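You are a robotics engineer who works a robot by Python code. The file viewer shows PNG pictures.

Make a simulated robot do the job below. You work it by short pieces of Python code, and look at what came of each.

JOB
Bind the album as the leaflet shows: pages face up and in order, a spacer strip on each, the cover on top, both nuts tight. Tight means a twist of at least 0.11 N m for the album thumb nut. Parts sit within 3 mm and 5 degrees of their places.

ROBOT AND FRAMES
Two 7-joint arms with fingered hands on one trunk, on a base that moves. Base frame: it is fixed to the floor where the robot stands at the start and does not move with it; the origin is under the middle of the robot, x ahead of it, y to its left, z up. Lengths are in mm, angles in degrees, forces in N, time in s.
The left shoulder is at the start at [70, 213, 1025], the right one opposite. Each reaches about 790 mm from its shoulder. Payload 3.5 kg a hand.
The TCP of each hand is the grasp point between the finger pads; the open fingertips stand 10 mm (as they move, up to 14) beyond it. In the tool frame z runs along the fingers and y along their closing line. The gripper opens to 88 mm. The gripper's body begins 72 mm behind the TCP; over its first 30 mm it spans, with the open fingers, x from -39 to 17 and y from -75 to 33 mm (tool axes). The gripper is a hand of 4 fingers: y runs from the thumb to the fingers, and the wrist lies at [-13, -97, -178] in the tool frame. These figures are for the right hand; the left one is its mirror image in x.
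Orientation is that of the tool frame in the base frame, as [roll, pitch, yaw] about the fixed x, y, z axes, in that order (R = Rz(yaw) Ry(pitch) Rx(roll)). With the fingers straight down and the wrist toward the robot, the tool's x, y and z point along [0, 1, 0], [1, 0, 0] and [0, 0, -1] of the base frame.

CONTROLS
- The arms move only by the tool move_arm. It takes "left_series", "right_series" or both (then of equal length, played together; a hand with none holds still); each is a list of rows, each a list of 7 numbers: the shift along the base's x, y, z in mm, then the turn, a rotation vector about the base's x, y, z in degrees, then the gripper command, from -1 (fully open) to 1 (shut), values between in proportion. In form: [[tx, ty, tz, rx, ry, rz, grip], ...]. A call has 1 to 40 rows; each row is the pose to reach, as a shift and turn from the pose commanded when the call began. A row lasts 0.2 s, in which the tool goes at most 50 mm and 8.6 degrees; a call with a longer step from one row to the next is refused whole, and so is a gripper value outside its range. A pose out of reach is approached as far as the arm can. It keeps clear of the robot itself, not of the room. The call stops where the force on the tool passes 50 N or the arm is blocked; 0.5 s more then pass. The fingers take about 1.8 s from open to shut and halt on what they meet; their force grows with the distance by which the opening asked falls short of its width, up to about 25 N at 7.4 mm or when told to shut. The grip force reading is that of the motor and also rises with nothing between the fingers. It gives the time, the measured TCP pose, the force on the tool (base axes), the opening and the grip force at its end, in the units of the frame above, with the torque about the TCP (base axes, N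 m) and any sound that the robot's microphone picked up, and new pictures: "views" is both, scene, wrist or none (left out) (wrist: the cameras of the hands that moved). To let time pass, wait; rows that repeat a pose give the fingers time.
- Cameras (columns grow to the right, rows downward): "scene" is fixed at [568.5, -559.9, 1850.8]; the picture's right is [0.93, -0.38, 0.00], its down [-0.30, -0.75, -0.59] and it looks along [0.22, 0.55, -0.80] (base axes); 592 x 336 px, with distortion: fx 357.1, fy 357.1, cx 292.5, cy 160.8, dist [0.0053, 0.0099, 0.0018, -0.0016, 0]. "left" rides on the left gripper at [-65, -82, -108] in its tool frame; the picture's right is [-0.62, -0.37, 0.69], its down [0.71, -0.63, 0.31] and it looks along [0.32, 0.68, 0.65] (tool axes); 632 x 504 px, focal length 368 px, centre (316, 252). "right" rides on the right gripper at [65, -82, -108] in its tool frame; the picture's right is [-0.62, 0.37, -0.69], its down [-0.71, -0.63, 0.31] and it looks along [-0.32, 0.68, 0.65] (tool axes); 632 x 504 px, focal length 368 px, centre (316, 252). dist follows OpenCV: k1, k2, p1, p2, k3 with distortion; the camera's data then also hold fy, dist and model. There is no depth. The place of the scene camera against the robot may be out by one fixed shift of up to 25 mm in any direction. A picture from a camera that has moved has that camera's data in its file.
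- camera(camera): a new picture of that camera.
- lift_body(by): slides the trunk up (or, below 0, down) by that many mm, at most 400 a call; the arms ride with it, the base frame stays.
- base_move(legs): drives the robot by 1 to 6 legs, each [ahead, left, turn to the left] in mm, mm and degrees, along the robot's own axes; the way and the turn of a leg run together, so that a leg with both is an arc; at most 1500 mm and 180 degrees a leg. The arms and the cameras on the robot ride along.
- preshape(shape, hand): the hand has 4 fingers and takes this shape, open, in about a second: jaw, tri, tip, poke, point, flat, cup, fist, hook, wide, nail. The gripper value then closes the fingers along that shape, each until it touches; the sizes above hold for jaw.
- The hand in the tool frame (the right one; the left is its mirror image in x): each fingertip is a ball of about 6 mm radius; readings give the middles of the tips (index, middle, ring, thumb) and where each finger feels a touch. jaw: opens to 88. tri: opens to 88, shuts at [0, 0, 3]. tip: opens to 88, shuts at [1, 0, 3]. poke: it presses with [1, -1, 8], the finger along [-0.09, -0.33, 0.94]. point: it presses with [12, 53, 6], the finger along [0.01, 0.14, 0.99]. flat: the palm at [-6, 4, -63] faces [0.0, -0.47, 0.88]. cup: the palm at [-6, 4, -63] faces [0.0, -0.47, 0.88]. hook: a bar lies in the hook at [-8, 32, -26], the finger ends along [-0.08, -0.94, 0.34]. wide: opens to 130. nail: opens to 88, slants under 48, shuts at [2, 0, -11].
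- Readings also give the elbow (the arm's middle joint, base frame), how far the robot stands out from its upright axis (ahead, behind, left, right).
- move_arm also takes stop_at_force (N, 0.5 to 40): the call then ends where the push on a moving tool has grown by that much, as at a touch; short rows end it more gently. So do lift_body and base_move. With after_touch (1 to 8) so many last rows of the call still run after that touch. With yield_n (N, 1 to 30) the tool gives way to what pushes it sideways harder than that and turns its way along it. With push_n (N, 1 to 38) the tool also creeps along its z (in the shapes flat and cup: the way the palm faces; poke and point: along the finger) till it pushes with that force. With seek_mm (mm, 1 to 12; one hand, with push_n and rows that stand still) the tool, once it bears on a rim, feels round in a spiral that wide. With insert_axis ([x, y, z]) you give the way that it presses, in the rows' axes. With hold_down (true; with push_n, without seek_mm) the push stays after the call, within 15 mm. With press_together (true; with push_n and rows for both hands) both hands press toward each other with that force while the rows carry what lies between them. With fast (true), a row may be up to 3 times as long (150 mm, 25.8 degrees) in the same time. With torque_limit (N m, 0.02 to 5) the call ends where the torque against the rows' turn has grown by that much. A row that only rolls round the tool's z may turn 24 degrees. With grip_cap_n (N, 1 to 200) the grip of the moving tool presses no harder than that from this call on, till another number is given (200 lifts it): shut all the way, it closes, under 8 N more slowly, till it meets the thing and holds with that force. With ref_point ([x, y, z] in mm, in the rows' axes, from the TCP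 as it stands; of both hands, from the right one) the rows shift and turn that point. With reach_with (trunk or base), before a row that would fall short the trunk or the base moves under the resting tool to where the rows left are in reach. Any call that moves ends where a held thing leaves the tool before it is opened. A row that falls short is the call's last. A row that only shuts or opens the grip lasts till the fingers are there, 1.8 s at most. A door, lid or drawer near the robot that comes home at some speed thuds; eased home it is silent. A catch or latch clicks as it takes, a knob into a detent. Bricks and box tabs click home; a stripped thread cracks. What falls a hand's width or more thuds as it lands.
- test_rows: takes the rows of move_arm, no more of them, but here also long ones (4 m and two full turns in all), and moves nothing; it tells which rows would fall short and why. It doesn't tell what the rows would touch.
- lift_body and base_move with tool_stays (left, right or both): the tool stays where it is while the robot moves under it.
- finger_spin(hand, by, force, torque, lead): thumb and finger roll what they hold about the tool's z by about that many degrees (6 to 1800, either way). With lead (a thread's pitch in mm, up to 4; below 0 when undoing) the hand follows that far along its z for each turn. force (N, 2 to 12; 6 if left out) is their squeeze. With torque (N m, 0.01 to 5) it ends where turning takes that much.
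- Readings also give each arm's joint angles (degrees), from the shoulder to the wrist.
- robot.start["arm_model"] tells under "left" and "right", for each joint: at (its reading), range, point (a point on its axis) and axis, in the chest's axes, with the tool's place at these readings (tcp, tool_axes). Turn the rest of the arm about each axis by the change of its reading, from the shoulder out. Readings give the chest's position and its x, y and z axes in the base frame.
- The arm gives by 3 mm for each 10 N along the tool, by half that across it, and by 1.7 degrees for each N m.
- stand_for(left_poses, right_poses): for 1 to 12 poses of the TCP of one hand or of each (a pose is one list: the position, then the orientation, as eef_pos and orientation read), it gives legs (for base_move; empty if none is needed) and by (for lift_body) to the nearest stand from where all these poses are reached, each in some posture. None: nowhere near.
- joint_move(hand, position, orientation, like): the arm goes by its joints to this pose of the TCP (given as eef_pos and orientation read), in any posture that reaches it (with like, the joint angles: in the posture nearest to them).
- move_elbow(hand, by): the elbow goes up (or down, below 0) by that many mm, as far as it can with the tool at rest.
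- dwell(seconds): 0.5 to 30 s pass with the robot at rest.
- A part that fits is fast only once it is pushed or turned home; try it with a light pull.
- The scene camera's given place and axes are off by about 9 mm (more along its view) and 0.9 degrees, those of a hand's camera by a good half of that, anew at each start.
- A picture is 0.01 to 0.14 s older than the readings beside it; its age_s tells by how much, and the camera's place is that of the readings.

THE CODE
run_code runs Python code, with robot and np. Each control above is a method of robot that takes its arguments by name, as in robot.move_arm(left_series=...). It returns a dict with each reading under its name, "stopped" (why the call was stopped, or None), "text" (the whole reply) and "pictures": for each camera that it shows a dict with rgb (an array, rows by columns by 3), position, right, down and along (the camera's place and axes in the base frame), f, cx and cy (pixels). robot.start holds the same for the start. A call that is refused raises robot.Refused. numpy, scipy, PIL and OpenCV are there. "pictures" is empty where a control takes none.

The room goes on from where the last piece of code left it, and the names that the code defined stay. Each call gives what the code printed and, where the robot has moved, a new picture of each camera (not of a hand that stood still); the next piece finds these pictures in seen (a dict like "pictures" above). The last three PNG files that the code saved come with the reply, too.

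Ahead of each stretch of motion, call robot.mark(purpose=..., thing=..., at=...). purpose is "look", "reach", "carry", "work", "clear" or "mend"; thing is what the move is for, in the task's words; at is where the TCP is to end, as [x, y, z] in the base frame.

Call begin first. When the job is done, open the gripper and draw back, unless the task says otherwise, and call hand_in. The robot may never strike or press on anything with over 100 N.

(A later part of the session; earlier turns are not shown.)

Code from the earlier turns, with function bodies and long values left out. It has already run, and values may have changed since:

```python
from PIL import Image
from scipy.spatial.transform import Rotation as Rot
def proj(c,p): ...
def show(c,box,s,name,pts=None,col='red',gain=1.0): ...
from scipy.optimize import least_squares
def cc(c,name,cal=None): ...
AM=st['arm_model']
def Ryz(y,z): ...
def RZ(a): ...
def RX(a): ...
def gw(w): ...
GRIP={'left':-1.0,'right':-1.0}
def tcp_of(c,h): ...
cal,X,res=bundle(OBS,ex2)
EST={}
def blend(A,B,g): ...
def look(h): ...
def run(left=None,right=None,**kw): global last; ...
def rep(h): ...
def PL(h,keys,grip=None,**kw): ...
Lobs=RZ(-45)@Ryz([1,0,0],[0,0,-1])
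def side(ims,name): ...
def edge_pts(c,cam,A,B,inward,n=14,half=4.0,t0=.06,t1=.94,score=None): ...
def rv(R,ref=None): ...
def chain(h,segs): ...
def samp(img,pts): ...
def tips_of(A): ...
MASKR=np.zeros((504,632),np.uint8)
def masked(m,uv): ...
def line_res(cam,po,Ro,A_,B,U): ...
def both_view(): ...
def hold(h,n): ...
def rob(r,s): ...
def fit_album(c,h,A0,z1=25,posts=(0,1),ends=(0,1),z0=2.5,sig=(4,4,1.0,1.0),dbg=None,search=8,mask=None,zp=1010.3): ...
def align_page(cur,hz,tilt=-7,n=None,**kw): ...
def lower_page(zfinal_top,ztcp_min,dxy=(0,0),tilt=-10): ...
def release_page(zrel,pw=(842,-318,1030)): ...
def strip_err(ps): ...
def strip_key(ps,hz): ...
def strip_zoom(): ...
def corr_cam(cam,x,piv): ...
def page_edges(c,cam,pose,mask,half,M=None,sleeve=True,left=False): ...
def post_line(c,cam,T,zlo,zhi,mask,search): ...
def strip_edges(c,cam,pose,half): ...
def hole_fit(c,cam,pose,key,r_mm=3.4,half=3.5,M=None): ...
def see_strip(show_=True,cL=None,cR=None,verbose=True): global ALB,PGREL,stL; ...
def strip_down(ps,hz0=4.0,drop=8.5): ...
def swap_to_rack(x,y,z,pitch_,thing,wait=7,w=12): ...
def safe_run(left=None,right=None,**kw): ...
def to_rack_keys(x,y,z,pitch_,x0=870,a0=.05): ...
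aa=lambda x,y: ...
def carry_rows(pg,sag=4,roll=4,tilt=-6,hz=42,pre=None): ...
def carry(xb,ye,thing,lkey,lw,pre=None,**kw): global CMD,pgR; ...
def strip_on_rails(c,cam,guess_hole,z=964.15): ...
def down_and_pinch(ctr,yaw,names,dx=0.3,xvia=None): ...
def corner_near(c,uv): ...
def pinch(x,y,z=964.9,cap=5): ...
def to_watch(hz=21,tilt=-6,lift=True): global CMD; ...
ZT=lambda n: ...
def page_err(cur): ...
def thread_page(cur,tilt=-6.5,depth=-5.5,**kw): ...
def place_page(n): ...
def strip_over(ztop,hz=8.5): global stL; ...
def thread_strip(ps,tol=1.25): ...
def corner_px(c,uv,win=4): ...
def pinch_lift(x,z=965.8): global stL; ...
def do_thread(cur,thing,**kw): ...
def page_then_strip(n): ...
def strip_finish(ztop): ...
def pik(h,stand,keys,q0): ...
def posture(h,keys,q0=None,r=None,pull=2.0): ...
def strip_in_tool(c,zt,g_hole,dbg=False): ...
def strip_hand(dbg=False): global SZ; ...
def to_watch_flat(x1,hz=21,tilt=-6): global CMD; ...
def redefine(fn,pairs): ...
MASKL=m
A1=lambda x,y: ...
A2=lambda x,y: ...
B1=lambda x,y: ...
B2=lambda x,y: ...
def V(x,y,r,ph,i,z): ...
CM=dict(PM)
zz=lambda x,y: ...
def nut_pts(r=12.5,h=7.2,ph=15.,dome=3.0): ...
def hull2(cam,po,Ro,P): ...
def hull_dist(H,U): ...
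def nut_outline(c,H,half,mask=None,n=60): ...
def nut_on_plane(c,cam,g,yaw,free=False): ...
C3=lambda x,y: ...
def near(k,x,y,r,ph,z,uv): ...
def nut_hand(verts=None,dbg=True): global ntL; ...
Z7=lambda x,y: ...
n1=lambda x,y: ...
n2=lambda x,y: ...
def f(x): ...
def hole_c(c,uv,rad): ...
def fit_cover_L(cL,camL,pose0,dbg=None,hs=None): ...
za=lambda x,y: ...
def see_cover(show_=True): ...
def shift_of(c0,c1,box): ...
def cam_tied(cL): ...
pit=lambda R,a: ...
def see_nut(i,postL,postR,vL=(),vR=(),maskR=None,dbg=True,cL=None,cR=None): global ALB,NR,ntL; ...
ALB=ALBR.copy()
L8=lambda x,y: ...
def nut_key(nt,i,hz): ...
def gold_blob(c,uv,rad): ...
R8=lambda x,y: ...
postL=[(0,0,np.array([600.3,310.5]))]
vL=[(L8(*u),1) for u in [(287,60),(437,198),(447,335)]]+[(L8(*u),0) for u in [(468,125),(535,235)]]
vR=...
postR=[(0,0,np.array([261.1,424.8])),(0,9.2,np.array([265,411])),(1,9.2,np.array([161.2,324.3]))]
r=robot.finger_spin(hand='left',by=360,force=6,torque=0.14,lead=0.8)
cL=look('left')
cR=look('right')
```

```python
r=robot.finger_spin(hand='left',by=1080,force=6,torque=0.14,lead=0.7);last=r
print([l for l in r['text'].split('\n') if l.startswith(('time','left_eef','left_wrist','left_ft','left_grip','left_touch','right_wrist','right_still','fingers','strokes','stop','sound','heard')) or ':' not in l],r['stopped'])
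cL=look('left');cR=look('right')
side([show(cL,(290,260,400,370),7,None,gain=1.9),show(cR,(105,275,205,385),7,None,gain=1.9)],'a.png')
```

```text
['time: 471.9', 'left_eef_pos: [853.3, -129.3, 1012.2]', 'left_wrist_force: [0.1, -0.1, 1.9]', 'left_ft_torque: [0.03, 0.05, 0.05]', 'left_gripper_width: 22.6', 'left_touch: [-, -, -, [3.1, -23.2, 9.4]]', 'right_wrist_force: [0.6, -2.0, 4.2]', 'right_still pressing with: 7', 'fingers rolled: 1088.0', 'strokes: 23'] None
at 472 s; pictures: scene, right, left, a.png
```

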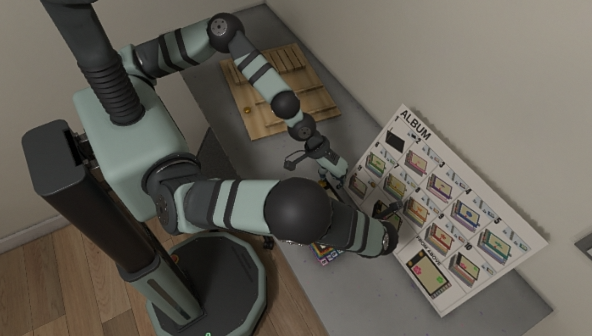

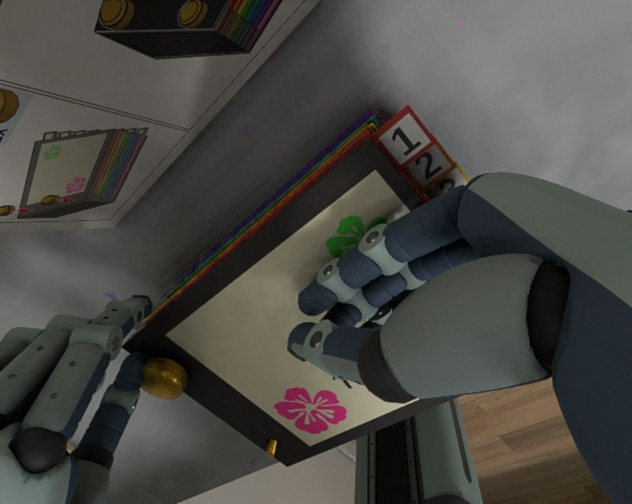

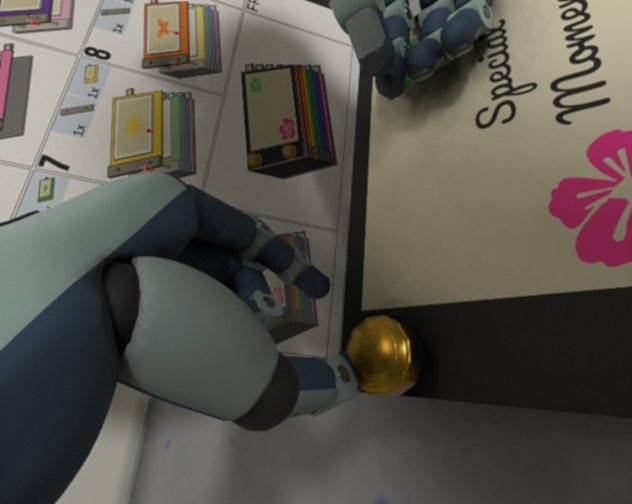

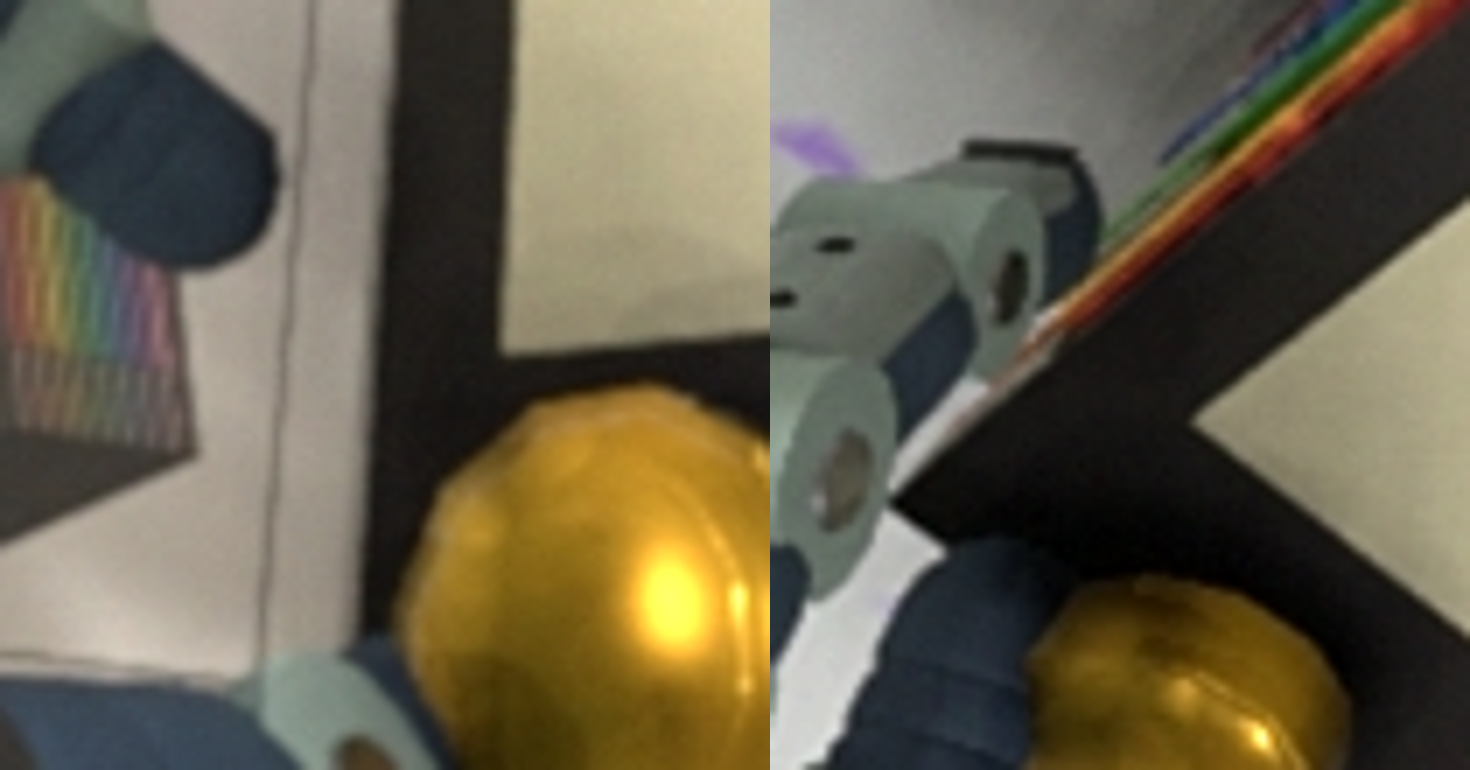

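```python
print(r['text'])
def cover_pose(c,h,obs,A0):
    """cover lying on the stack; obs: model point -> pixel; returns x,y,z(post tips),yaw"""
    cam=cc(c,h)
    f=lambda x:np.r_[np.ravel([proj(cam,x[:3]+RZ(x[3])@(np.array(k)+[0,0,-9.2]))-uv for k,uv in obs])/.5,(x[2]-1010.3)/1.]
    s_=least_squares(f,A0);print(h,'cover',s_.x,np.abs(s_.fun).max().round(1));return s_.x
camR=cc(cR,'right');camL=cc(cL,'left')
A=cover_pose(cR,'right',[(CM['sTL'],np.array([165.1,335.3])),(CM['sTR'],np.array([376,170])),(CM['sBL'],np.array([309,447])),(CM['TL'],np.array([122,346.7])),(CM['BL'],np.array([287,465.5]))],ALB)
show(cR,(100,80,480,480),2.5,'a.png',proj(camR,np.array([A[:3]+RZ(A[3])@(v+[0,0,-9.2]) for v in CM.values()]+list(tips_of(A)))),gain=1.6)
print(tips_of(A))
```

```text
time: 471.9
left_eef_pos: [853.3, -129.3, 1012.2]
left_orientation: [-179.8, 0.5, 45.4]
left_wrist_force: [0.1, -0.1, 1.9]
left_mean force: [0.09, 0.82, 0.62]
left_ft_torque: [0.03, 0.05, 0.05]
left_gripper_width: 22.6
left_finger_force: 0.0
left_shape: tip
left_fingertips: [[-3.5, 17.9, 3.9], [6.7, -2.9, -38.3], [21.6, -4.8, -46.1], [6.0, -19.1, 2.2]]
left_touch: [-, -, -, [3.1, -23.2, 9.4]]
left_joint angles: [113.3, -16.9, 66.1, 81.8, 36.7, 1.4, -39.2]
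left_elbow: [688.7, 176.2, 1331.3]
right_eef_pos: [831.8, -226.9, 1028.8]
right_orientation: [-108.6, 0.3, 4.6]
right_wrist_force: [0.6, -2.0, 4.2]
right_mean force: [-0.49, -0.02, 7.01]
right_still pressing with: 7
right_ft_torque: [-0.16, 0.06, 0.02]
right_gripper_width: 1.5
right_finger_force: 0.1
right_shape: jaw
right_fingertips: [[5.1, 7.1, 4.6], [-8.9, 5.7, 2.8], [-23.4, 7.0, 0.4], [-0.3, -8.0, 2.4]]
right_touch: [-, [-9.9, 35.3, -24.2], -, -]
right_joint angles: [154.0, 41.6, -26.7, 110.6, -11.3, -45.3, 61.7]
right_elbow: [649.5, -362.3, 1412.5]
trunk travel left (down, up): [-796.0, 44.0]
robot x, y, heading: [387.8, 10.6, 10.8]
stands out: [478.0, 265.0, 277.0, 518.0]
chest position: [390.6, 12.0, 1232.1]
chest axes: [[0.9817, 0.1906, -0.0026], [-0.1906, 0.9817, 0.0019], [0.0029, -0.0013, 1.0]]
fingers rolled: 1088.0
strokes: 23
right cover [ 788.75 -124.29 1009.86    8.04] 2.1
[array([ 749.15, -129.89, 1009.86]), array([ 828.36, -118.69, 1009.86])]
at 472 s; pictures: a.png
```

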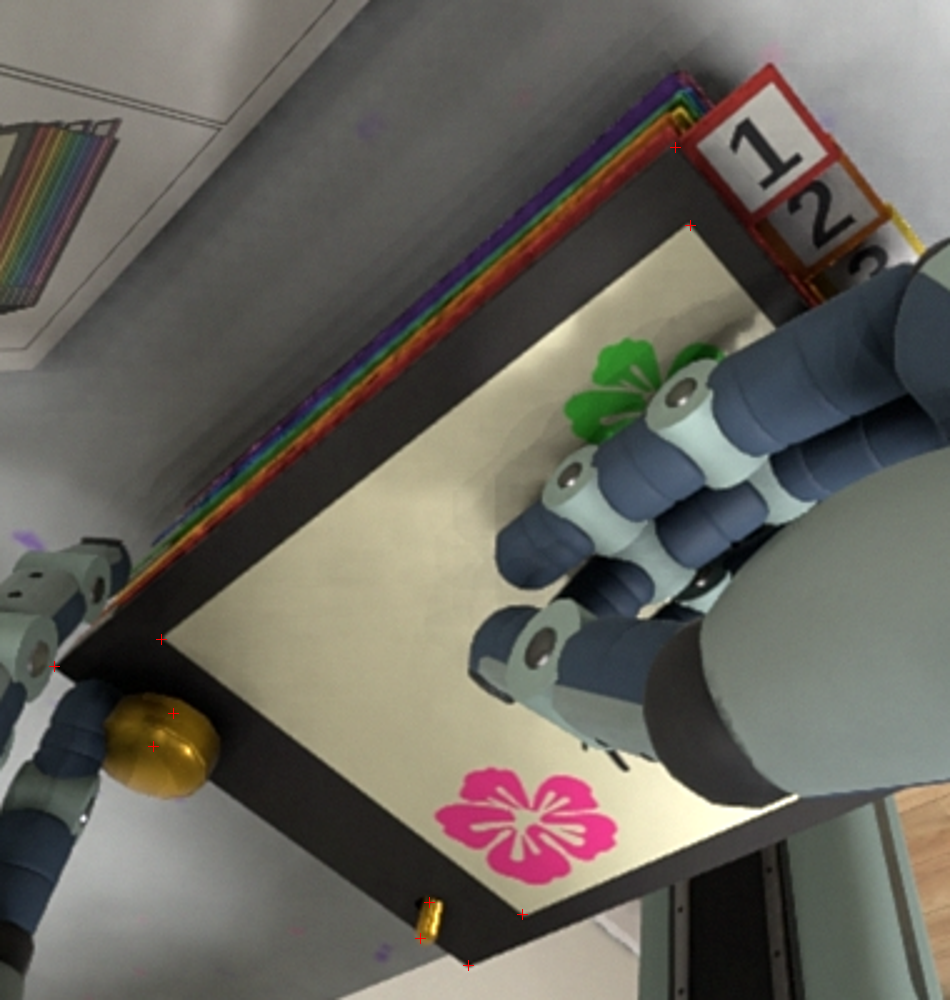

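```python
def cover_edges(c,cam,pose,half,mask,keep=None):
    po,Ro=pose;ex_,ey_=np.array([1.,0,0]),np.array([0,1.,0]);W={k:po+Ro@v for k,v in CM.items()};D=[]
    for a,b,inw in [('sTL','sBL',-ey_),('sTL','sTR',-ex_),('sBL','sBR',ex_),('sTR','sBR',ey_)]:
        for t in np.linspace(.02,.98,25):
            u=proj(cam,W[a]+(W[b]-W[a])*t);dep=(W[a]+(W[b]-W[a])*t-cam['position'])@cam['along']
            if dep<20 or not(12<u[0]<620 and 12<u[1]<492) or masked(mask,u): continue
            for uv,g in edge_pts(c,cam,W[a],W[b],Ro@inw,n=1,half=half,t0=t,t1=t,score=lambda p:p[:,0]):
                Q=W[a]+(W[b]-W[a])*t;o=samp(c['rgb'].astype(float),np.array([proj(cam,Q-Ro@inw*3),proj(cam,Q+Ro@inw*3)]))
                if o[0].max()<75 and o[1][0]>o[0][0]*1.5 and o[1][0]>=o[1][2]: D.append((CM[a],CM[b],uv))
    return tuple(np.array(z) for z in zip(*D))
def nut_on_post(i,h0=-5,ph0=0,dbg=True,fresh=True,maskL=None,maskR=None):
    """joint fit: cover (label edges) and the nut on post i, both hand cameras"""
    global ALB,cL,cR
    if fresh: cL=look('left');cR=look('right')
    camL=cc(cL,'left');cam0=cc(cR,'right');p,R=tcp_of(cL,'left');A0=ALB.copy();P=nut_pts(12.5,7.2,15.,2.0)
    def un(x):
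        camR=dict(cam0);camR['position']=cam0['position']+x[:3];A=A0+x[3:7];Ra=RZ(A[3])
        return camR,A,(A[:3]-[0,0,9.2],Ra),(tips_of(A)[i]+x[7:10],RZ(x[10]))
    x=np.zeros(11);x[9]=h0;x[10]=ph0
    for it,half in enumerate((12,6,3,2)):
        camR,A,cv_,nt=un(x);s=(4,2,1,.7)[it]
        eL=cover_edges(cL,camL,cv_,half,MASKL);eR=cover_edges(cR,camR,cv_,half*.7,MASKR)
        UL=UR=[]
        if it:
            UL=nut_outline(cL,hull2(camL,*nt,P),half+1);UR=nut_outline(cR,hull2(camR,*nt,P),half+1)
            if maskL: UL=UL[[not maskL(u) for u in UL]]
            if maskR: UR=UR[[not maskR(u) for u in UR]]
        def parts(x):
            camR,A,cv_,nt=un(x);o={'eL':line_res(camL,*cv_,*eL),'eR':line_res(camR,*cv_,*eR)}
            if len(UL):o['nL']=hull_dist(hull2(camL,*nt,P),UL)
            if len(UR):o['nR']=hull_dist(hull2(camR,*nt,P),UR)
            return o
        f=lambda x:np.concatenate([rob(v,s)/.7 for v in parts(x).values()]+[x[:3]/2.5,[(A0[2]+x[5]-1010.3)/1.3],x[3:5]/8,[x[6]/4],x[7:9]/.7,[(x[9]-h0)/4,(x[10]-ph0)/30]])
        if it==2: x[10]=min(np.arange(0,30,3.),key=lambda a:(f(np.r_[x[:10],a])[:-1]**2).sum());ph0=x[10]
        x=least_squares(f,x).x
    camR,A,cv_,nt=un(x);ALB=A;EST['left']=(p,R);o=R.T@(nt[0]-p)
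    print('album',A,'camR',x[:3],{k:(len(v),round(float(np.median(np.abs(v))),2)) for k,v in parts(x).items()})
    print('nut: off axis',x[7:9],'rim over cover %.1f'%(x[9]+9.2),'phase %.0f'%(x[10]%30),'| in left tool',o,'cover at tool z %.1f'%(p[2]-cv_[0][2]))
    if dbg:
        ims=[]
        for c,cm,U,e in ((cL,camL,UL,eL),(cR,camR,UR,eR)):
            u=proj(cm,nt[0]).astype(int);ims.append(show(c,(u[0]-70,u[1]-75,u[0]+70,u[1]+55),5.5,None,np.vstack([hull2(cm,*nt,P),e[2]]),gain=1.7))
        side(ims,'a.png')
    return nt
ALB=A.copy();nt=nut_on_post(1,-4)
```

```text
album [ 786.63 -124.92 1011.83    8.04] camR [-2.86  0.86  1.02] {'eL': (28, 0.24), 'eR': (59, 0.13), 'nL': (50, 0.4), 'nR': (46, 0.47)}
nut: off axis [ 0.1  -1.01] rim over cover 5.7 phase 12 | in left tool [-11.25 -25.29   4.52] cover at tool z 10.1
at 472 s; pictures: a.png
```

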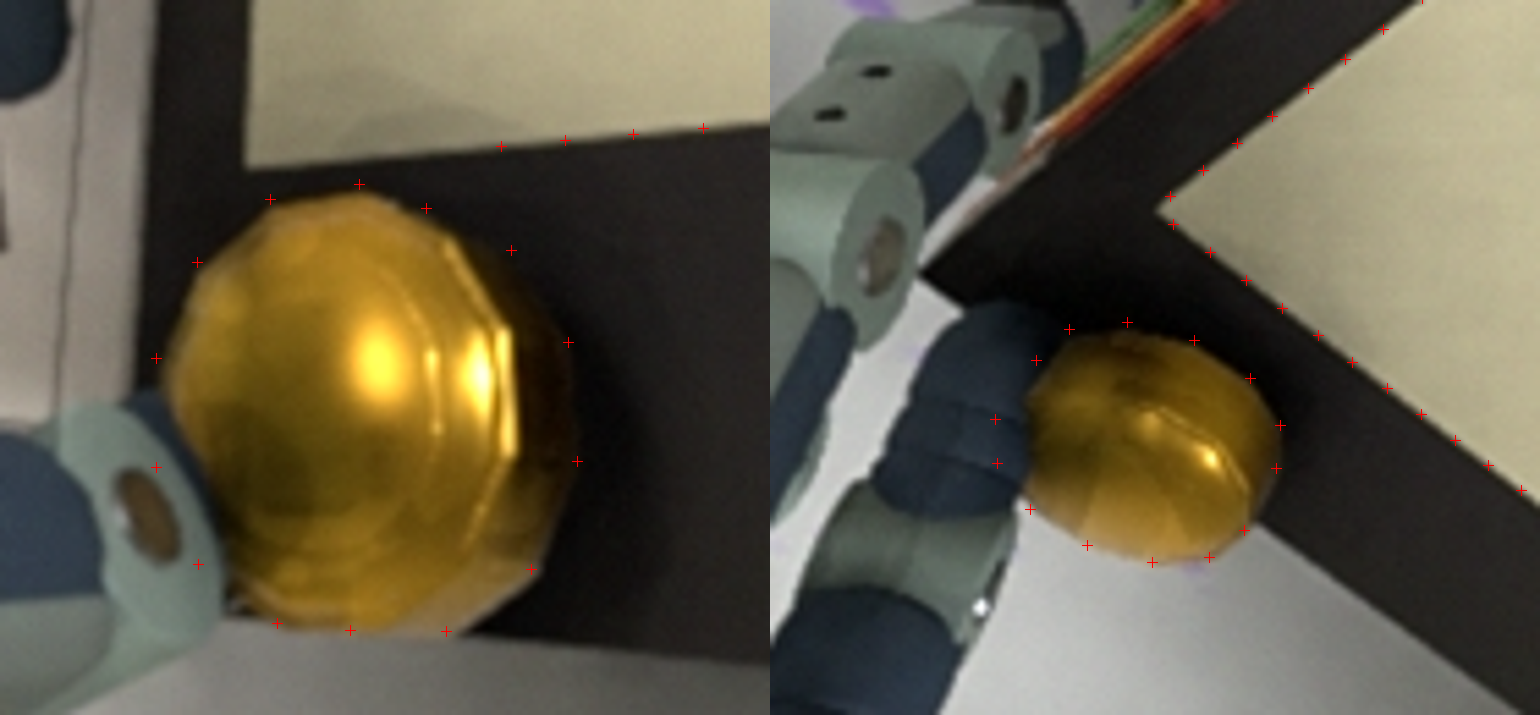

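```python
p,R=EST['left'];GRIP['left']=gw(24)
tgt=nt[0]-R@[.3,.3,0];zc=ALB[2]-9.2
cRp,cRR=tcp_of(cR,'right');EST['right']=(cRp+[-2.9,.9,1.0],cRR)
Ra=RZ(ALB[3]);ph=np.r_[(ALB[:3]+Ra@[14,-70,0])[:2],EST['right'][0][2]+4.5];Rh=RZ(ALB[3])@RX(-18)@Ryz([0,0,-1],[0,1,0])
rowsL=chain('left',[([(p+[0,0,18],R)],None,dict(n=2,ease=False)),([(np.r_[tgt[:2],p[2]+19],Lobs)],gw(36),dict(n=4))])
pr_,Rr_=EST['right'];rowsR=chain('right',[([(pr_+[0,0,8],Rr_)],None,dict(n=2,ease=False)),([(ph+[0,0,3],Rh)],None,dict(n=3,ease=False)),([(ph,Rh)],None,dict(n=1,ease=False))])
robot.mark(purpose='mend',thing='thumb nut',at=[float(tgt[0]),float(tgt[1]),float(p[2]+19)])
r=safe_run(left=rowsL,right=rowsR)
robot.mark(purpose='work',thing='album',at=[float(ph[0]),float(ph[1]),1028])
r=run(right=hold('right',10),push_n=22,insert_axis=[0,0,-1],hold_down=True);rep('right');print(r['right_mean force'],r['left_fingertips'])
nt=nut_on_post(1,-3.5,12)
```

```text
left t=473.9 est [ 825.88 -120.56 1030.99] innov [-0.13 -0.9  -2.87] stopped=None F[1.1, -1.4, -0.2] T[0.01, -0.01, 0.01] w=35.1 f=0.1
   q [117.4, -13.9, 68.8, 91.3, 39.0, 4.5, -34.7]
right t=473.9 est [ 811.1  -192.39 1032.64] innov [ 3.23 -0.47 -1.39] stopped=None F[0.5, -0.6, 3.6] T[-0.11, -0.04, 0.01] w=2.0 f=0.1
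   touch [None, [-10.3, 37.3, -23.0], None, None]
   q [155.0, 39.5, -24.9, 116.9, -11.4, -41.9, 61.0]
right t=476.3 est [ 812.95 -191.02 1030.48] innov [ 1.85  1.37 -2.16] stopped=None F[-1.4, -1.0, 26.5] T[-1.0, 0.14, -0.01] w=2.4 f=0.0
   touch [None, [-10.0, 38.1, -22.6], None, None]
[-0.32, -2.73, 20.08] [[1.0, 24.3, 2.8], [7.7, -2.9, -38.4], [19.9, -6.0, -45.2], [-0.2, -24.9, 2.0]]
album [ 785.03 -125.09 1010.97    8.72] camR [-1.43 -0.09  1.58] {'eL': (35, 0.32), 'eR': (51, 0.11), 'nL': (56, 0.72), 'nR': (39, 0.42)}
nut: off axis [-0.4  -1.28] rim over cover 6.4 phase 7 | in left tool [ 0.28  0.62 21.69] cover at tool z 28.1
at 476 s; pictures: scene, right, left, a.png
```

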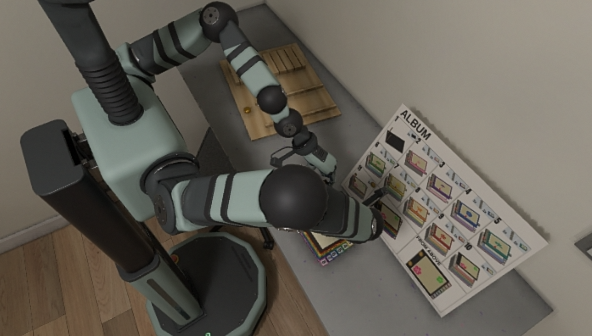

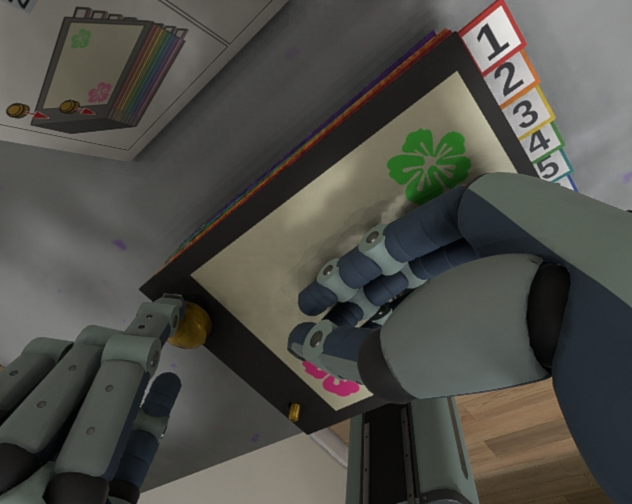

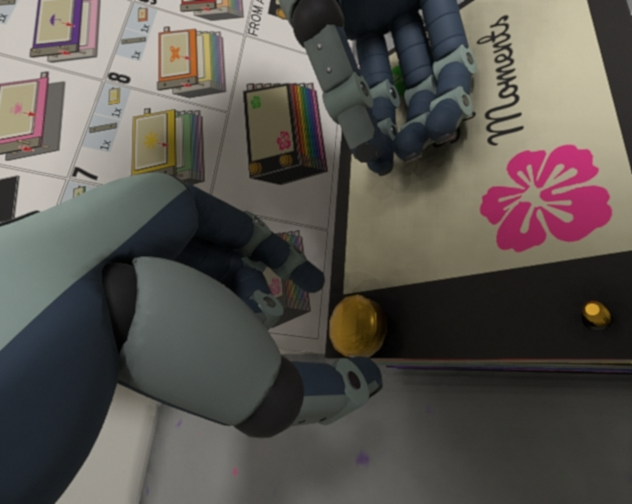

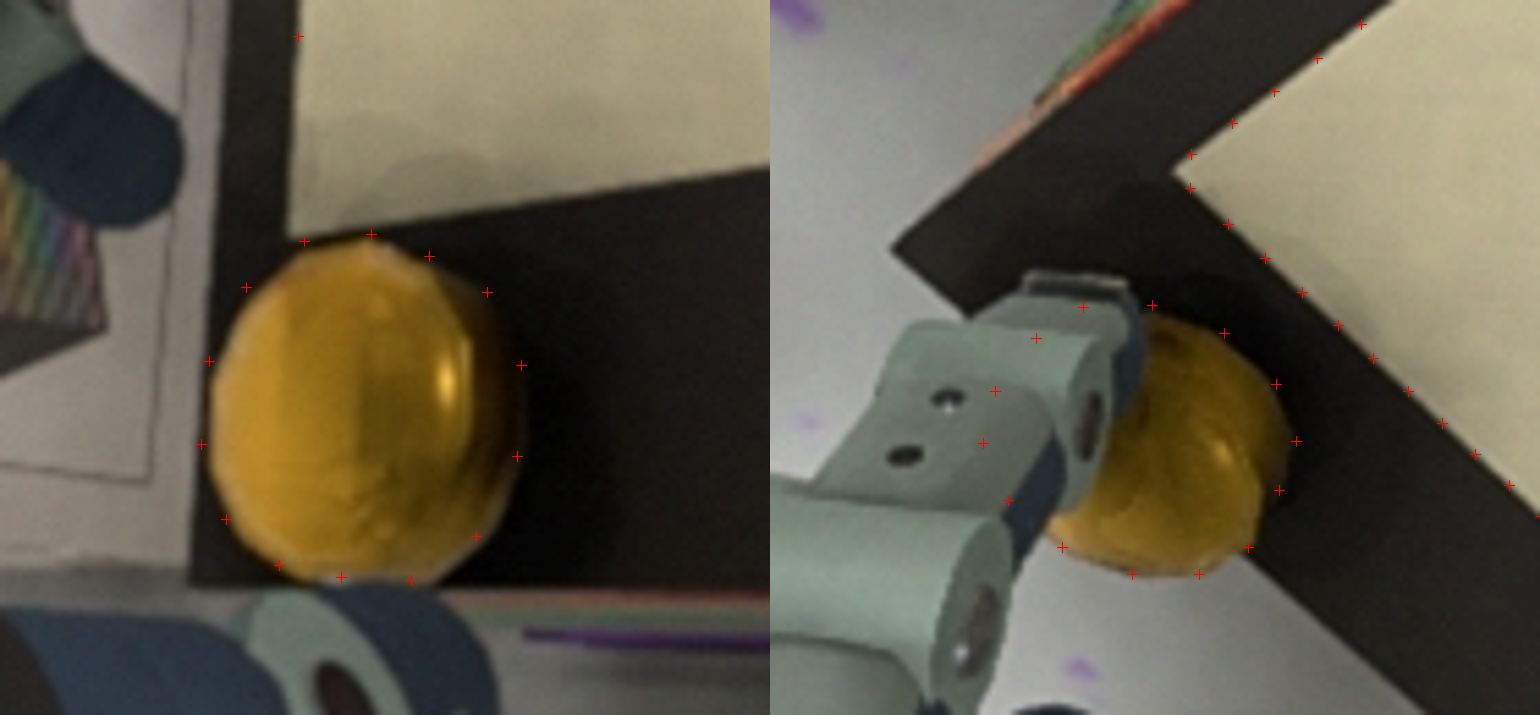

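```python
def brief(r): print([l for l in r['text'].split('\n') if not l.startswith(('left_or','left_joint','left_elb','left_shape','right_eef','right_or','right_ft','right_grip','right_fing','right_shape','right_touch','right_joint','right_elb','trunk','robot x','stands','chest'))],r['stopped'])
robot.mark(purpose='work',thing='thumb nut',at=[826,-120.5,1013])
r=safe_run(left=PL('left',[(EST['left'][0]+[0,0,-17.3],EST['left'][1])],grip=gw(30),n=4),stop_at_force=3)
nt=nut_on_post(1,-3.5,7,dbg=False);A0_=ALB.copy()
r=robot.finger_spin(hand='left',by=360,force=6,torque=0.14,lead=0.1);last=r;brief(r)
nt=nut_on_post(1,-4,12)
```

```text
left t=478.3 est [ 824.5  -120.77 1012.63] innov [ 1.06 -0.7   0.08] stopped=stopped in row 4 (left hand): the force on the tool changed by as much as was asked; the commanded pose now lies on the row's line, as far along as the tool got F[-1.5, 0.0, 1.5] T[0.03, 0.04, 0.03] w=31.4 f=0.0
   q [115.4, -14.7, 67.0, 90.7, 37.6, 6.0, -35.2]
album [ 788.89 -131.65 1009.29    7.44] camR [-0.71 -2.84 -0.79] {'eL': (21, 0.26), 'eR': (23, 0.11), 'nL': (8, 0.55)}
nut: off axis [ 0.03 -0.27] rim over cover 7.5 phase 12 | in left tool [-1.93  7.23  5.05] cover at tool z 12.6
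['time: 485.6', 'left_eef_pos: [825.1, -117.7, 1012.6]', 'left_wrist_force: [-0.1, 0.7, 0.1]', 'left_mean force: [0.05, -0.11, 0.1]', 'left_ft_torque: [0.01, 0.01, 0.0]', 'left_gripper_width: 0.0', 'left_finger_force: 8.6', 'left_fingertips: [[-1.8, -2.2, 1.9], [8.4, -3.1, -40.5], [20.2, -5.8, -46.6], [3.1, -1.0, 0.9]]', 'right_wrist_force: [1.4, -2.7, 22.9]', 'right_mean force: [0.66, -3.31, 23.32]', 'right_still pressing with: 22', 'fingers rolled: 0.0', 'strokes: 0', 'stopped: the jaws are shut, and hold nothing'] the jaws are shut, and hold nothing
album [ 788.1  -129.99 1010.87    7.47] camR [-1.69 -0.39  1.56] {'eL': (19, 0.16), 'eR': (19, 0.12), 'nR': (1, 0.01)}
nut: off axis [0.01 0.02] rim over cover 5.6 phase 17 | in left tool [-0.66  6.2   6.58] cover at tool z 12.1
at 487 s; pictures: scene, left, a.png
```

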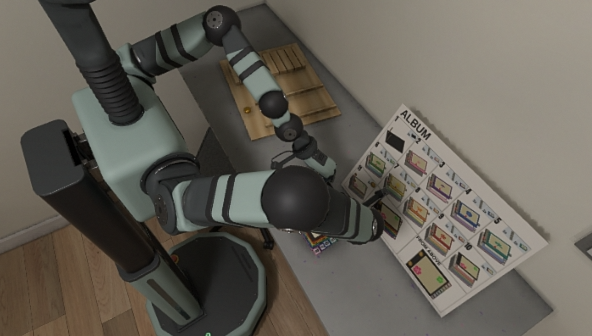

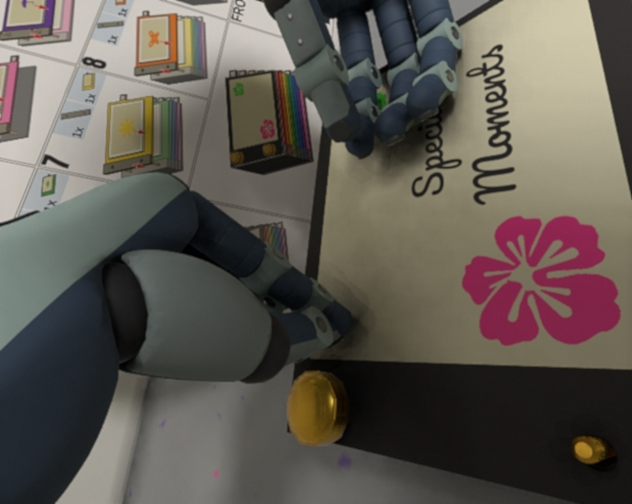

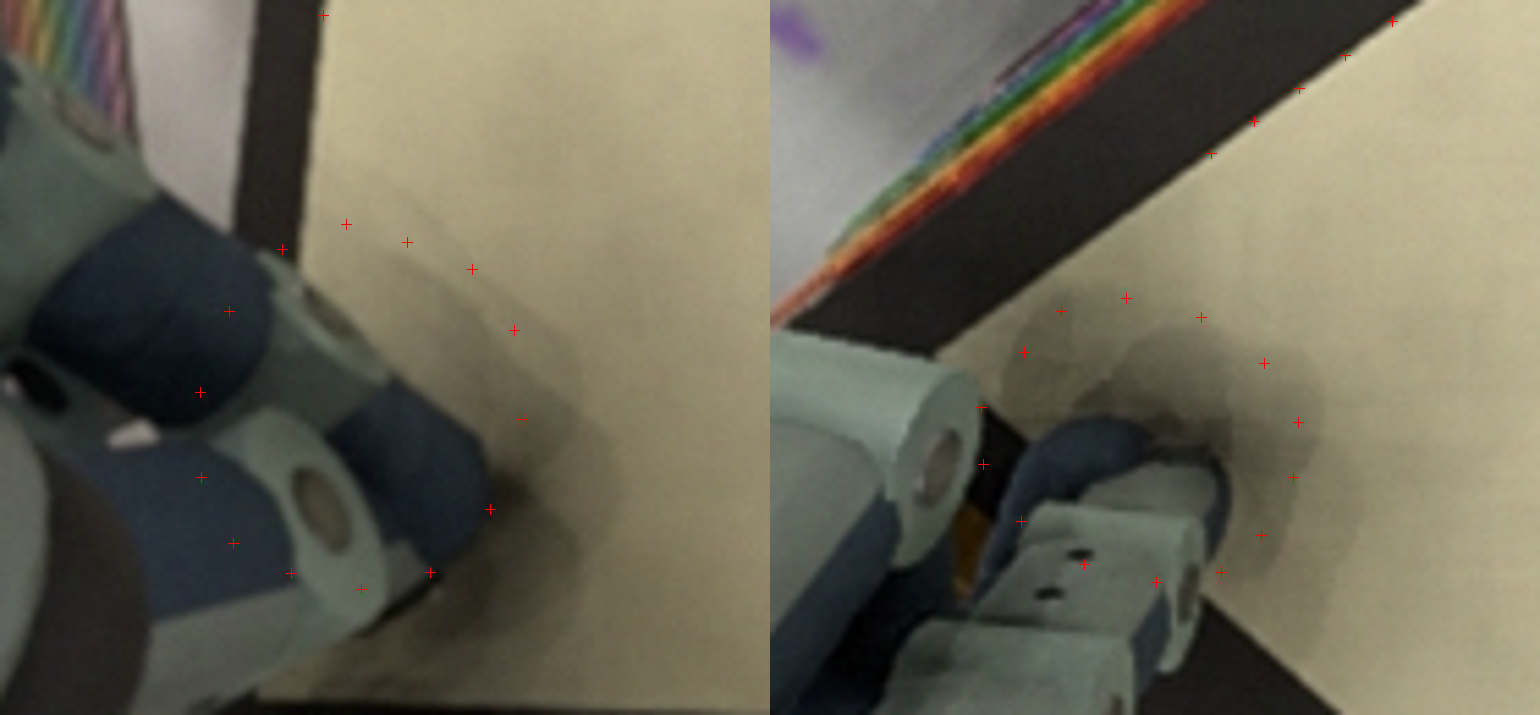

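```python
robot.mark(purpose='mend',thing='album',at=[812,-191,1040])
print(last['right_eef_pos'],last['right_orientation'],last['right_touch'],last['right_ft_torque'])
r=run(right=[[0,0,5,0,0,0,GRIP['right']],[0,0,10,0,0,0,GRIP['right']]]);rep('right')
cL=look('left');cR=look('right');Image.fromarray(cL['rgb']).save('a.png')
```

```text
[814.4, -192.1, 1026.6] [-108.7, -0.5, 8.3] [None, [-9.6, 36.1, -24.6], None, None] [-0.89, 0.1, 0.06]
right t=488.6 est [ 813.79 -190.69 1032.81] innov [ 0.84  0.33 -7.67] stopped=None F[0.4, -0.1, 4.1] T[-0.22, -0.01, 0.03] w=4.6 f=0.0
   touch [None, [-10.1, 39.9, -25.2], None, None]
at 489 s; pictures: scene, right, a.png
```

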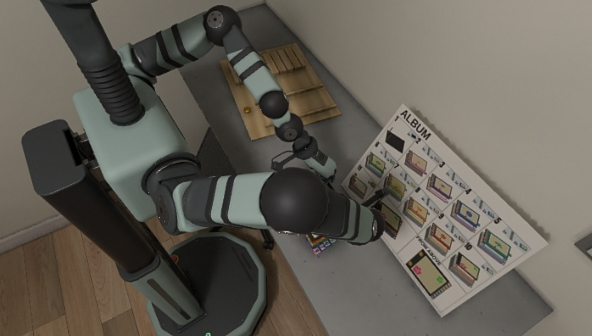

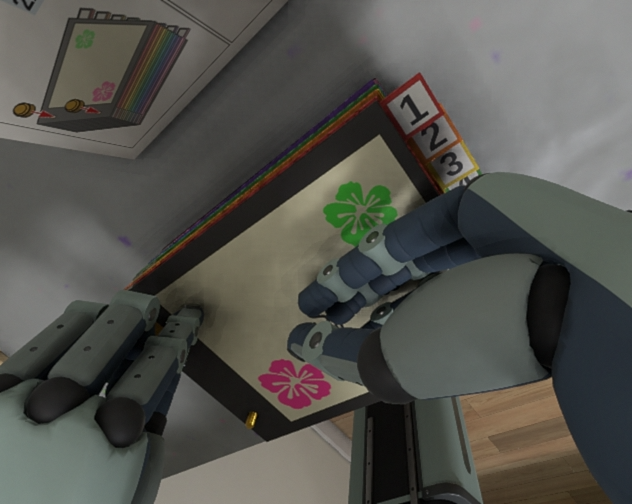

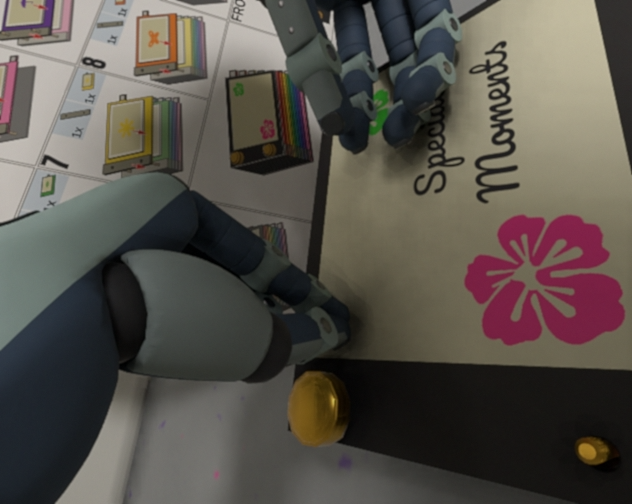

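```python
print(r['right_fingertips'])
r=run(right=[[0,0,5,0,0,0,GRIP['right']],[0,0,10,0,0,0,GRIP['right']]]);rep('right');print(r['right_fingertips'])
cL=look('left');cR=look('right')
show(cR,(100,60,480,460),2.5,'a.png',gain=1.6)
```

```text
[[5.1, 7.1, 4.6], [-9.8, 15.9, 4.5], [-23.1, 8.1, -0.2], [0.1, -9.3, 2.6]]
right t=489.6 est [ 813.76 -191.02 1042.57] innov [-0.22 -3.29 -2.45] stopped=None F[-0.8, -0.4, 0.6] T[0.0, 0.0, 0.0] w=2.7 f=0.1
[[5.1, 7.1, 4.6], [-10.1, 7.7, 3.0], [-23.1, 8.1, -0.2], [0.1, -9.3, 2.6]]
at 490 s; pictures: scene, right, a.png
```

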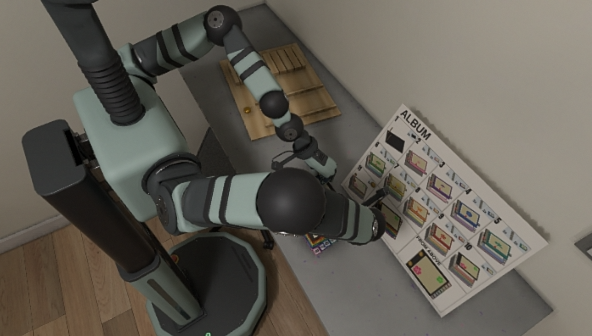

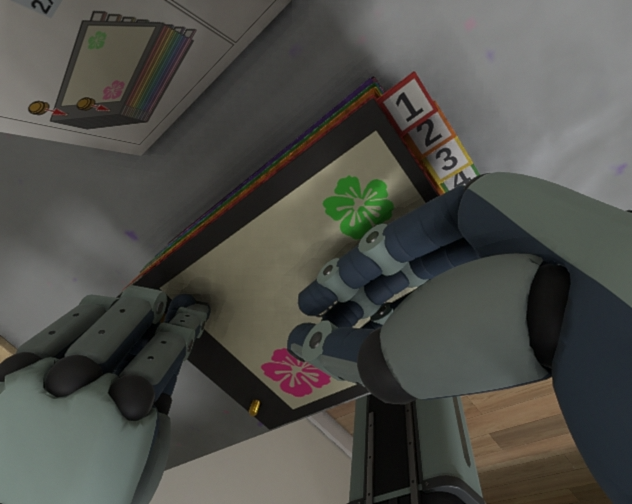

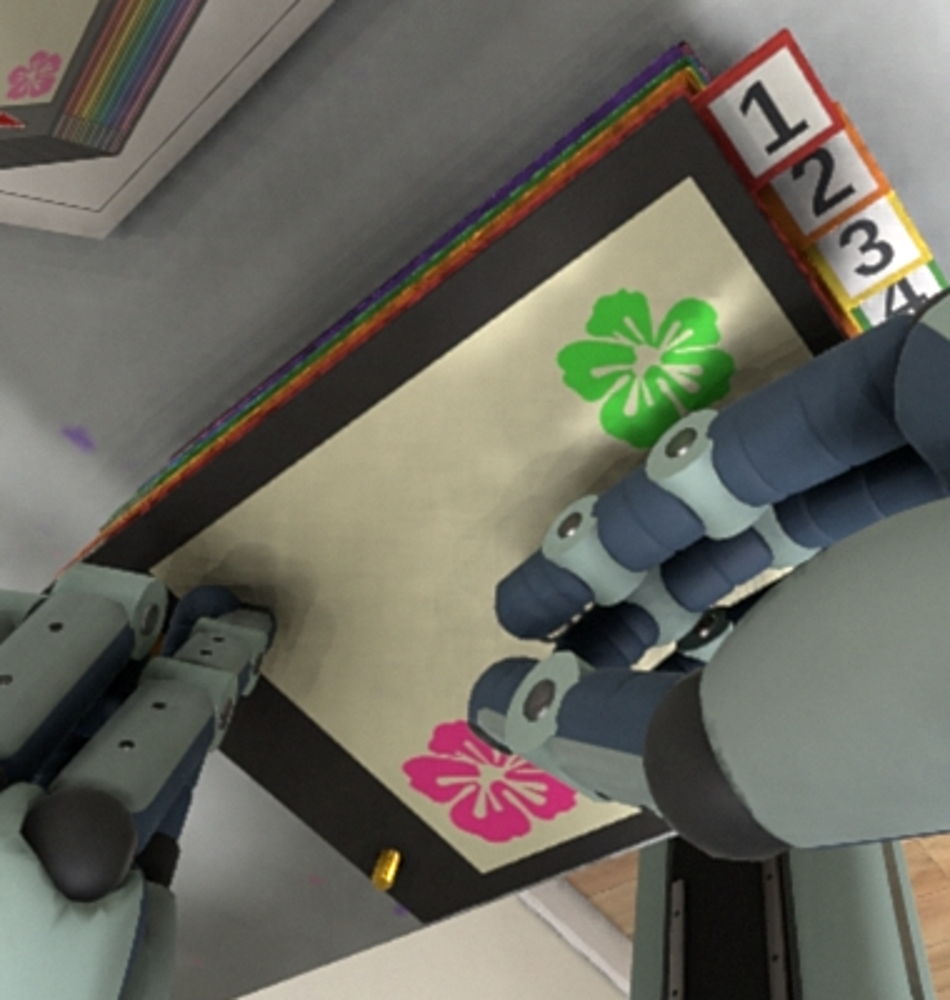

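```python
z_=lambda x,y:np.array([100+x/2.5,60+y/2.5])
A=cover_pose(cR,'right',[(CM['sTL'],z_(150,572)),(CM['sTR'],z_(690,177)),(CM['sBL'],z_(483,874)),(CM['TR'],z_(681,98)),(CM['BL'],z_(424,922))],ALB)
ALB=A.copy();nt=nut_on_post(1,-3.5,7)
print(tips_of(ALB),'start',(X['pt1']+X['pt2'])/2)
ctr=lambda A:A[:3]+RZ(A[3])@[0,-74,0]
ASTART=np.r_[(X['pt1']+X['pt2'])/2,3.7];print(ctr(ALB)-ctr(ASTART))
```

```text
right cover [ 784.57  -93.5  1009.46    7.24] 1.5
album [ 785.54  -93.47 1011.44    7.11] camR [0.45 0.03 1.9 ] {'eL': (35, 0.28), 'eR': (52, 0.07), 'nL': (59, 0.4), 'nR': (1, 2.72)}
nut: off axis [ 0.02 -0.77] rim over cover 6.8 phase 8 | in left tool [ 20.5  -23.85   4.37] cover at tool z 11.1
[array([ 745.84,  -98.42, 1011.44]), array([ 825.23,  -88.52, 1011.44])] start [ 815.49 -132.22 1010.05]
[-25.57  39.16   1.38]
at 490 s; pictures: a.png
```

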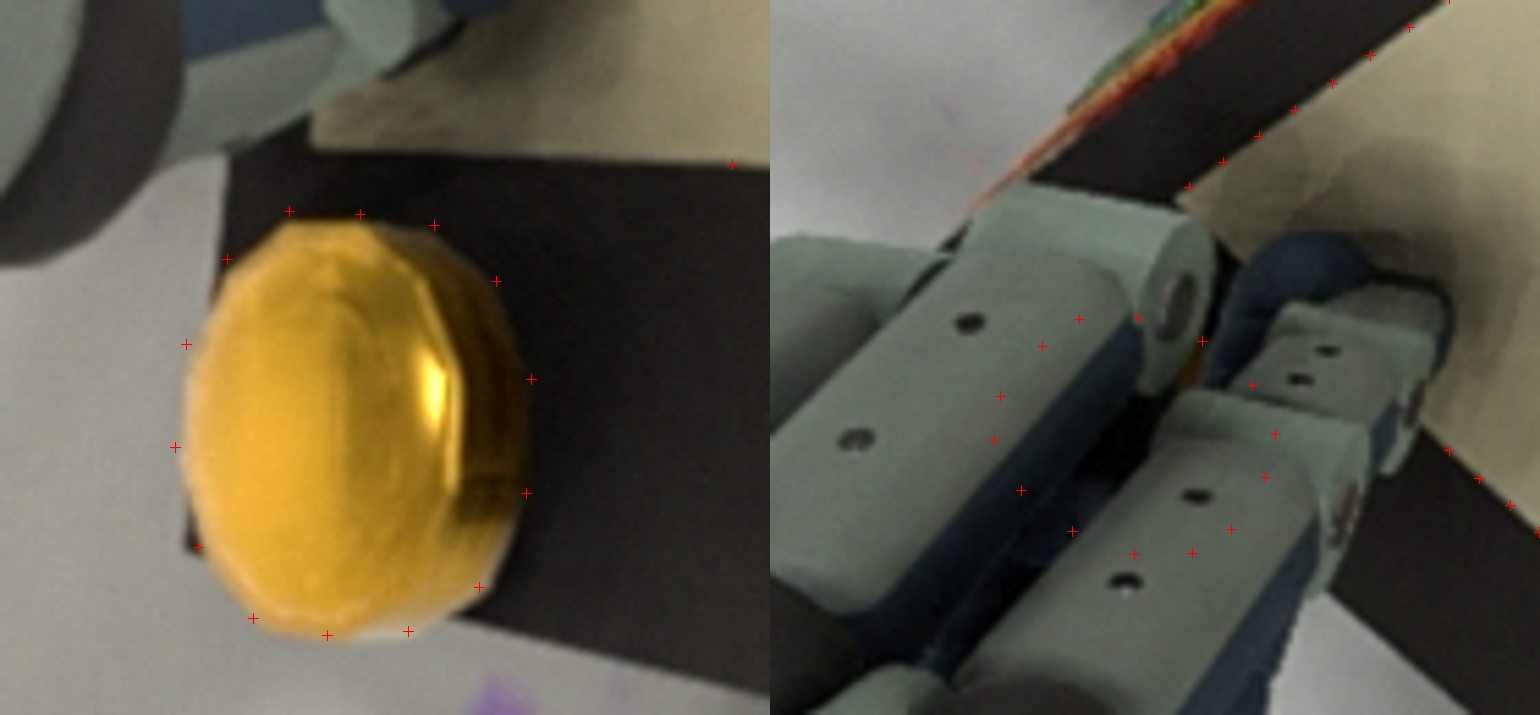

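```python
fdir=np.array([-.09,-.33,.94]);fdir/=np.linalg.norm(fdir);PTIP=np.array([1,-1,8.])
def pokeR(az,lean=0):
    w=np.array([-13,-97,-178.])-PTIP;w-=fdir*(w@fdir);w/=np.linalg.norm(w)
    a=np.array([np.cos(np.radians(az)),np.sin(np.radians(az)),0]);d=np.array([0,0,-1.])
    R=np.c_[d,a,np.cross(d,a)]@np.c_[fdir,w,np.cross(fdir,w)].T
    return Rot.from_rotvec(np.cross(a,[0,0,1.])*np.radians(lean)).as_matrix()@R
p0,R0=EST['right'];P1=ALB[:3]+RZ(ALB[3])@[0,-72,-9];P2=ASTART[:3]+RZ(4.5)@[0,-72,-9];print(P1,P2,AM['right']['range'])
for az in (-10,-30,-50,-70,-90,-110):
    Rk=pokeR(az);print('az',az,'turn',np.linalg.norm(rv(Rk@R0.T)).round(),'cam',(P2+Rk@(np.array([65,-82,-108.])-PTIP)).round())
    posture('right',[(p0+[10,-40,50],blend((p0,R0),(p0,Rk),.5)[1]),(P1-Rk@PTIP,Rk),(P2-Rk@PTIP,Rk)],pull=.5)
```

```text
[ 794.44 -164.92 1002.44] [ 821.13 -204.   1001.05] [[-66.0, 170.0], [-23.0, 147.0], [-147.0, 147.0], [2.0, 144.0], [-84.0, 84.0], [-115.0, 115.0], [-172.0, 172.0]]
az -10 turn 142.0 cam [ 910. -296. 1089.]
[ 824. -231. 1093.] e 0 q [156.  19. -15. 107.   9. -70. 123.] elbow [ 654. -259. 1472.] wrist [ 878. -280. 1282.]
[ 797. -164. 1010.] e 0 q [119.  21.  20.  83.  59. -89. 160.] elbow [ 769. -231. 1341.] wrist [ 946. -192. 1144.]
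[ 823. -203. 1009.] e 0 q [ 114.   13.    3.   72.   59. -101.  144.] elbow [ 779. -195. 1324.] wrist [ 973. -231. 1143.]
az -30 turn 155.0 cam [ 873. -321. 1089.]
[ 824. -231. 1093.] e 0 q [157.  27. -14. 106.  10. -73. 131.] elbow [ 650. -298. 1459.] wrist [ 878. -304. 1274.]
[ 797. -165. 1010.] e 0 q [111.  44.  46.  84.  77. -74. 171.] elbow [ 748. -327. 1296.] wrist [ 928. -243. 1144.]
[ 824. -204. 1009.] e 0 q [115.  31.  21.  72.  72. -92. 155.] elbow [ 766. -278. 1314.] wrist [ 955. -282. 1143.]
az -50 turn 169.0 cam [ 830. -332. 1089.]
[ 824. -231. 1093.] e 0 q [160.  36. -14. 105.  10. -74. 140.] elbow [ 638. -339. 1441.] wrist [ 872. -331. 1263.]
[ 797. -166. 1010.] e 77 q [ 91.  58.  84.  76.  83. -60. 171.] elbow [ 719. -380. 1230.] wrist [ 929. -297. 1139.]
[ 823. -205. 1009.] e 36 q [102.  57.  66.  74.  83. -66. 171.] elbow [ 720. -377. 1256.] wrist [ 930. -324. 1145.]
az -70 turn 177.0 cam [ 786. -327. 1089.]
[ 824. -231. 1093.] e 0 q [151.  39. -36. 101. -51. -51.  -4.] elbow [ 659. -353. 1414.] wrist [ 847. -389. 1218.]
[ 796. -166. 1010.] e 0 q [133.  32. -26. 107. -60. -46. -92.] elbow [ 720. -312. 1379.] wrist [ 847. -310. 1144.]
[ 823. -205. 1009.] e 0 q [134.  43. -20.  96. -53. -56. -90.] elbow [ 705. -354. 1357.] wrist [ 874. -349. 1143.]
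az -90 turn 164.0 cam [ 746. -307. 1089.]
[ 824. -231. 1093.] e 0 q [155.  30. -42. 110. -48. -40.  -3.] elbow [ 648. -321. 1446.] wrist [ 819. -375. 1235.]
[ 796. -167. 1010.] e 0 q [139.  32. -35. 119. -60. -29. -91.] elbow [ 704. -319. 1396.] wrist [ 794. -319. 1144.]
[ 823. -206. 1009.] e 0 q [140.  41. -32. 108. -56. -37. -87.] elbow [ 690. -354. 1379.] wrist [ 821. -358. 1143.]
az -110 turn 150.0 cam [ 715. -275. 1089.]
[ 824. -231. 1093.] e 0 q [158.  22. -45. 118. -44. -31.   0.] elbow [ 638. -290. 1470.] wrist [ 796. -357. 1249.]
[ 795. -167. 1010.] e 0 q [142.  33. -41. 132. -60. -11. -91.] elbow [ 691. -325. 1406.] wrist [ 741. -310. 1144.]
[ 822. -206. 1009.] e 0 q [143.  38. -41. 121. -59. -17. -86.] elbow [ 682. -347. 1397.] wrist [ 768. -349. 1143.]
at 490 s; pictures: none, as the robot has not moved
```

```python
Rk=pokeR(-100);p0,R0=EST['right'];ph=np.array([800,-212,1045.])-Rk@PTIP
keys=[(p0+[8,-38,45],blend((p0,R0),(p0,Rk),.3)[1]),(np.array([818,-235,1085.]),blend((p0,R0),(p0,Rk),.7)[1]),(ph,Rk)]
rowsR=PL('right',keys,v=30,w=8)
box=np.array([[x,y,z] for x in (-39,20) for y,z in ((-57,-40),(45,-40),(-75,-100),(33,-100),(12,9))]+[[65+a,-82+b,-108+c_] for a in(-25,25) for b in(-25,25) for c_ in (-25,25)])
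nl=np.cross(X['lf_tl']-X['lf_bl'],X['lf_tr']-X['lf_tl']);nl/=np.linalg.norm(nl);nl*=-np.sign(nl[0])
for w in rowsR[::2]+[rowsR[-1]]:
    Q=p0+w[:3]+box@(Rot.from_rotvec(w[3:6],degrees=True).as_matrix()@R0).T;print(Q[:,2].min().round(),Q[:,1].max().round(),((Q-X['lf_bl'])@nl).min().round(),end=' | ')
p,R=EST['left'];GRIP['left']=gw(2)
rowsL=chain('left',[([(p+[0,0,20],R)],None,dict(n=2,ease=False)),([(np.array([838,-95,1040.]),Lobs)],gw(34),dict(n=4))])
print(len(rowsR),robot.test_rows(left_series=rowsL+[rowsL[-1]]*(len(rowsR)-len(rowsL)),right_series=rowsR)['text'])
```

```text
1016.0 -187.0 102.0 | 1033.0 -200.0 103.0 | 1049.0 -209.0 105.0 | 1055.0 -211.0 107.0 | 1052.0 -211.0 111.0 | 1052.0 -210.0 109.0 | 1053.0 -210.0 107.0 | 1056.0 -210.0 109.0 | 1056.0 -205.0 115.0 | 1051.0 -193.0 117.0 | 1046.0 -183.0 115.0 | 1045.0 -182.0 115.0 | 22 every row is in reach
left fingertips at the last pose, as now bent (base frame): [[833.0, -95.0, 1037.0], [839.0, -86.0, 1085.0], [847.0, -75.0, 1091.0], [839.0, -91.0, 1038.0]]
right fingertips at the last pose, as now bent (base frame): [[798.0, -206.0, 1050.0], [812.0, -210.0, 1049.0], [824.0, -216.0, 1052.0], [797.0, -222.0, 1045.0]]
at 490 s; pictures: scene
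```

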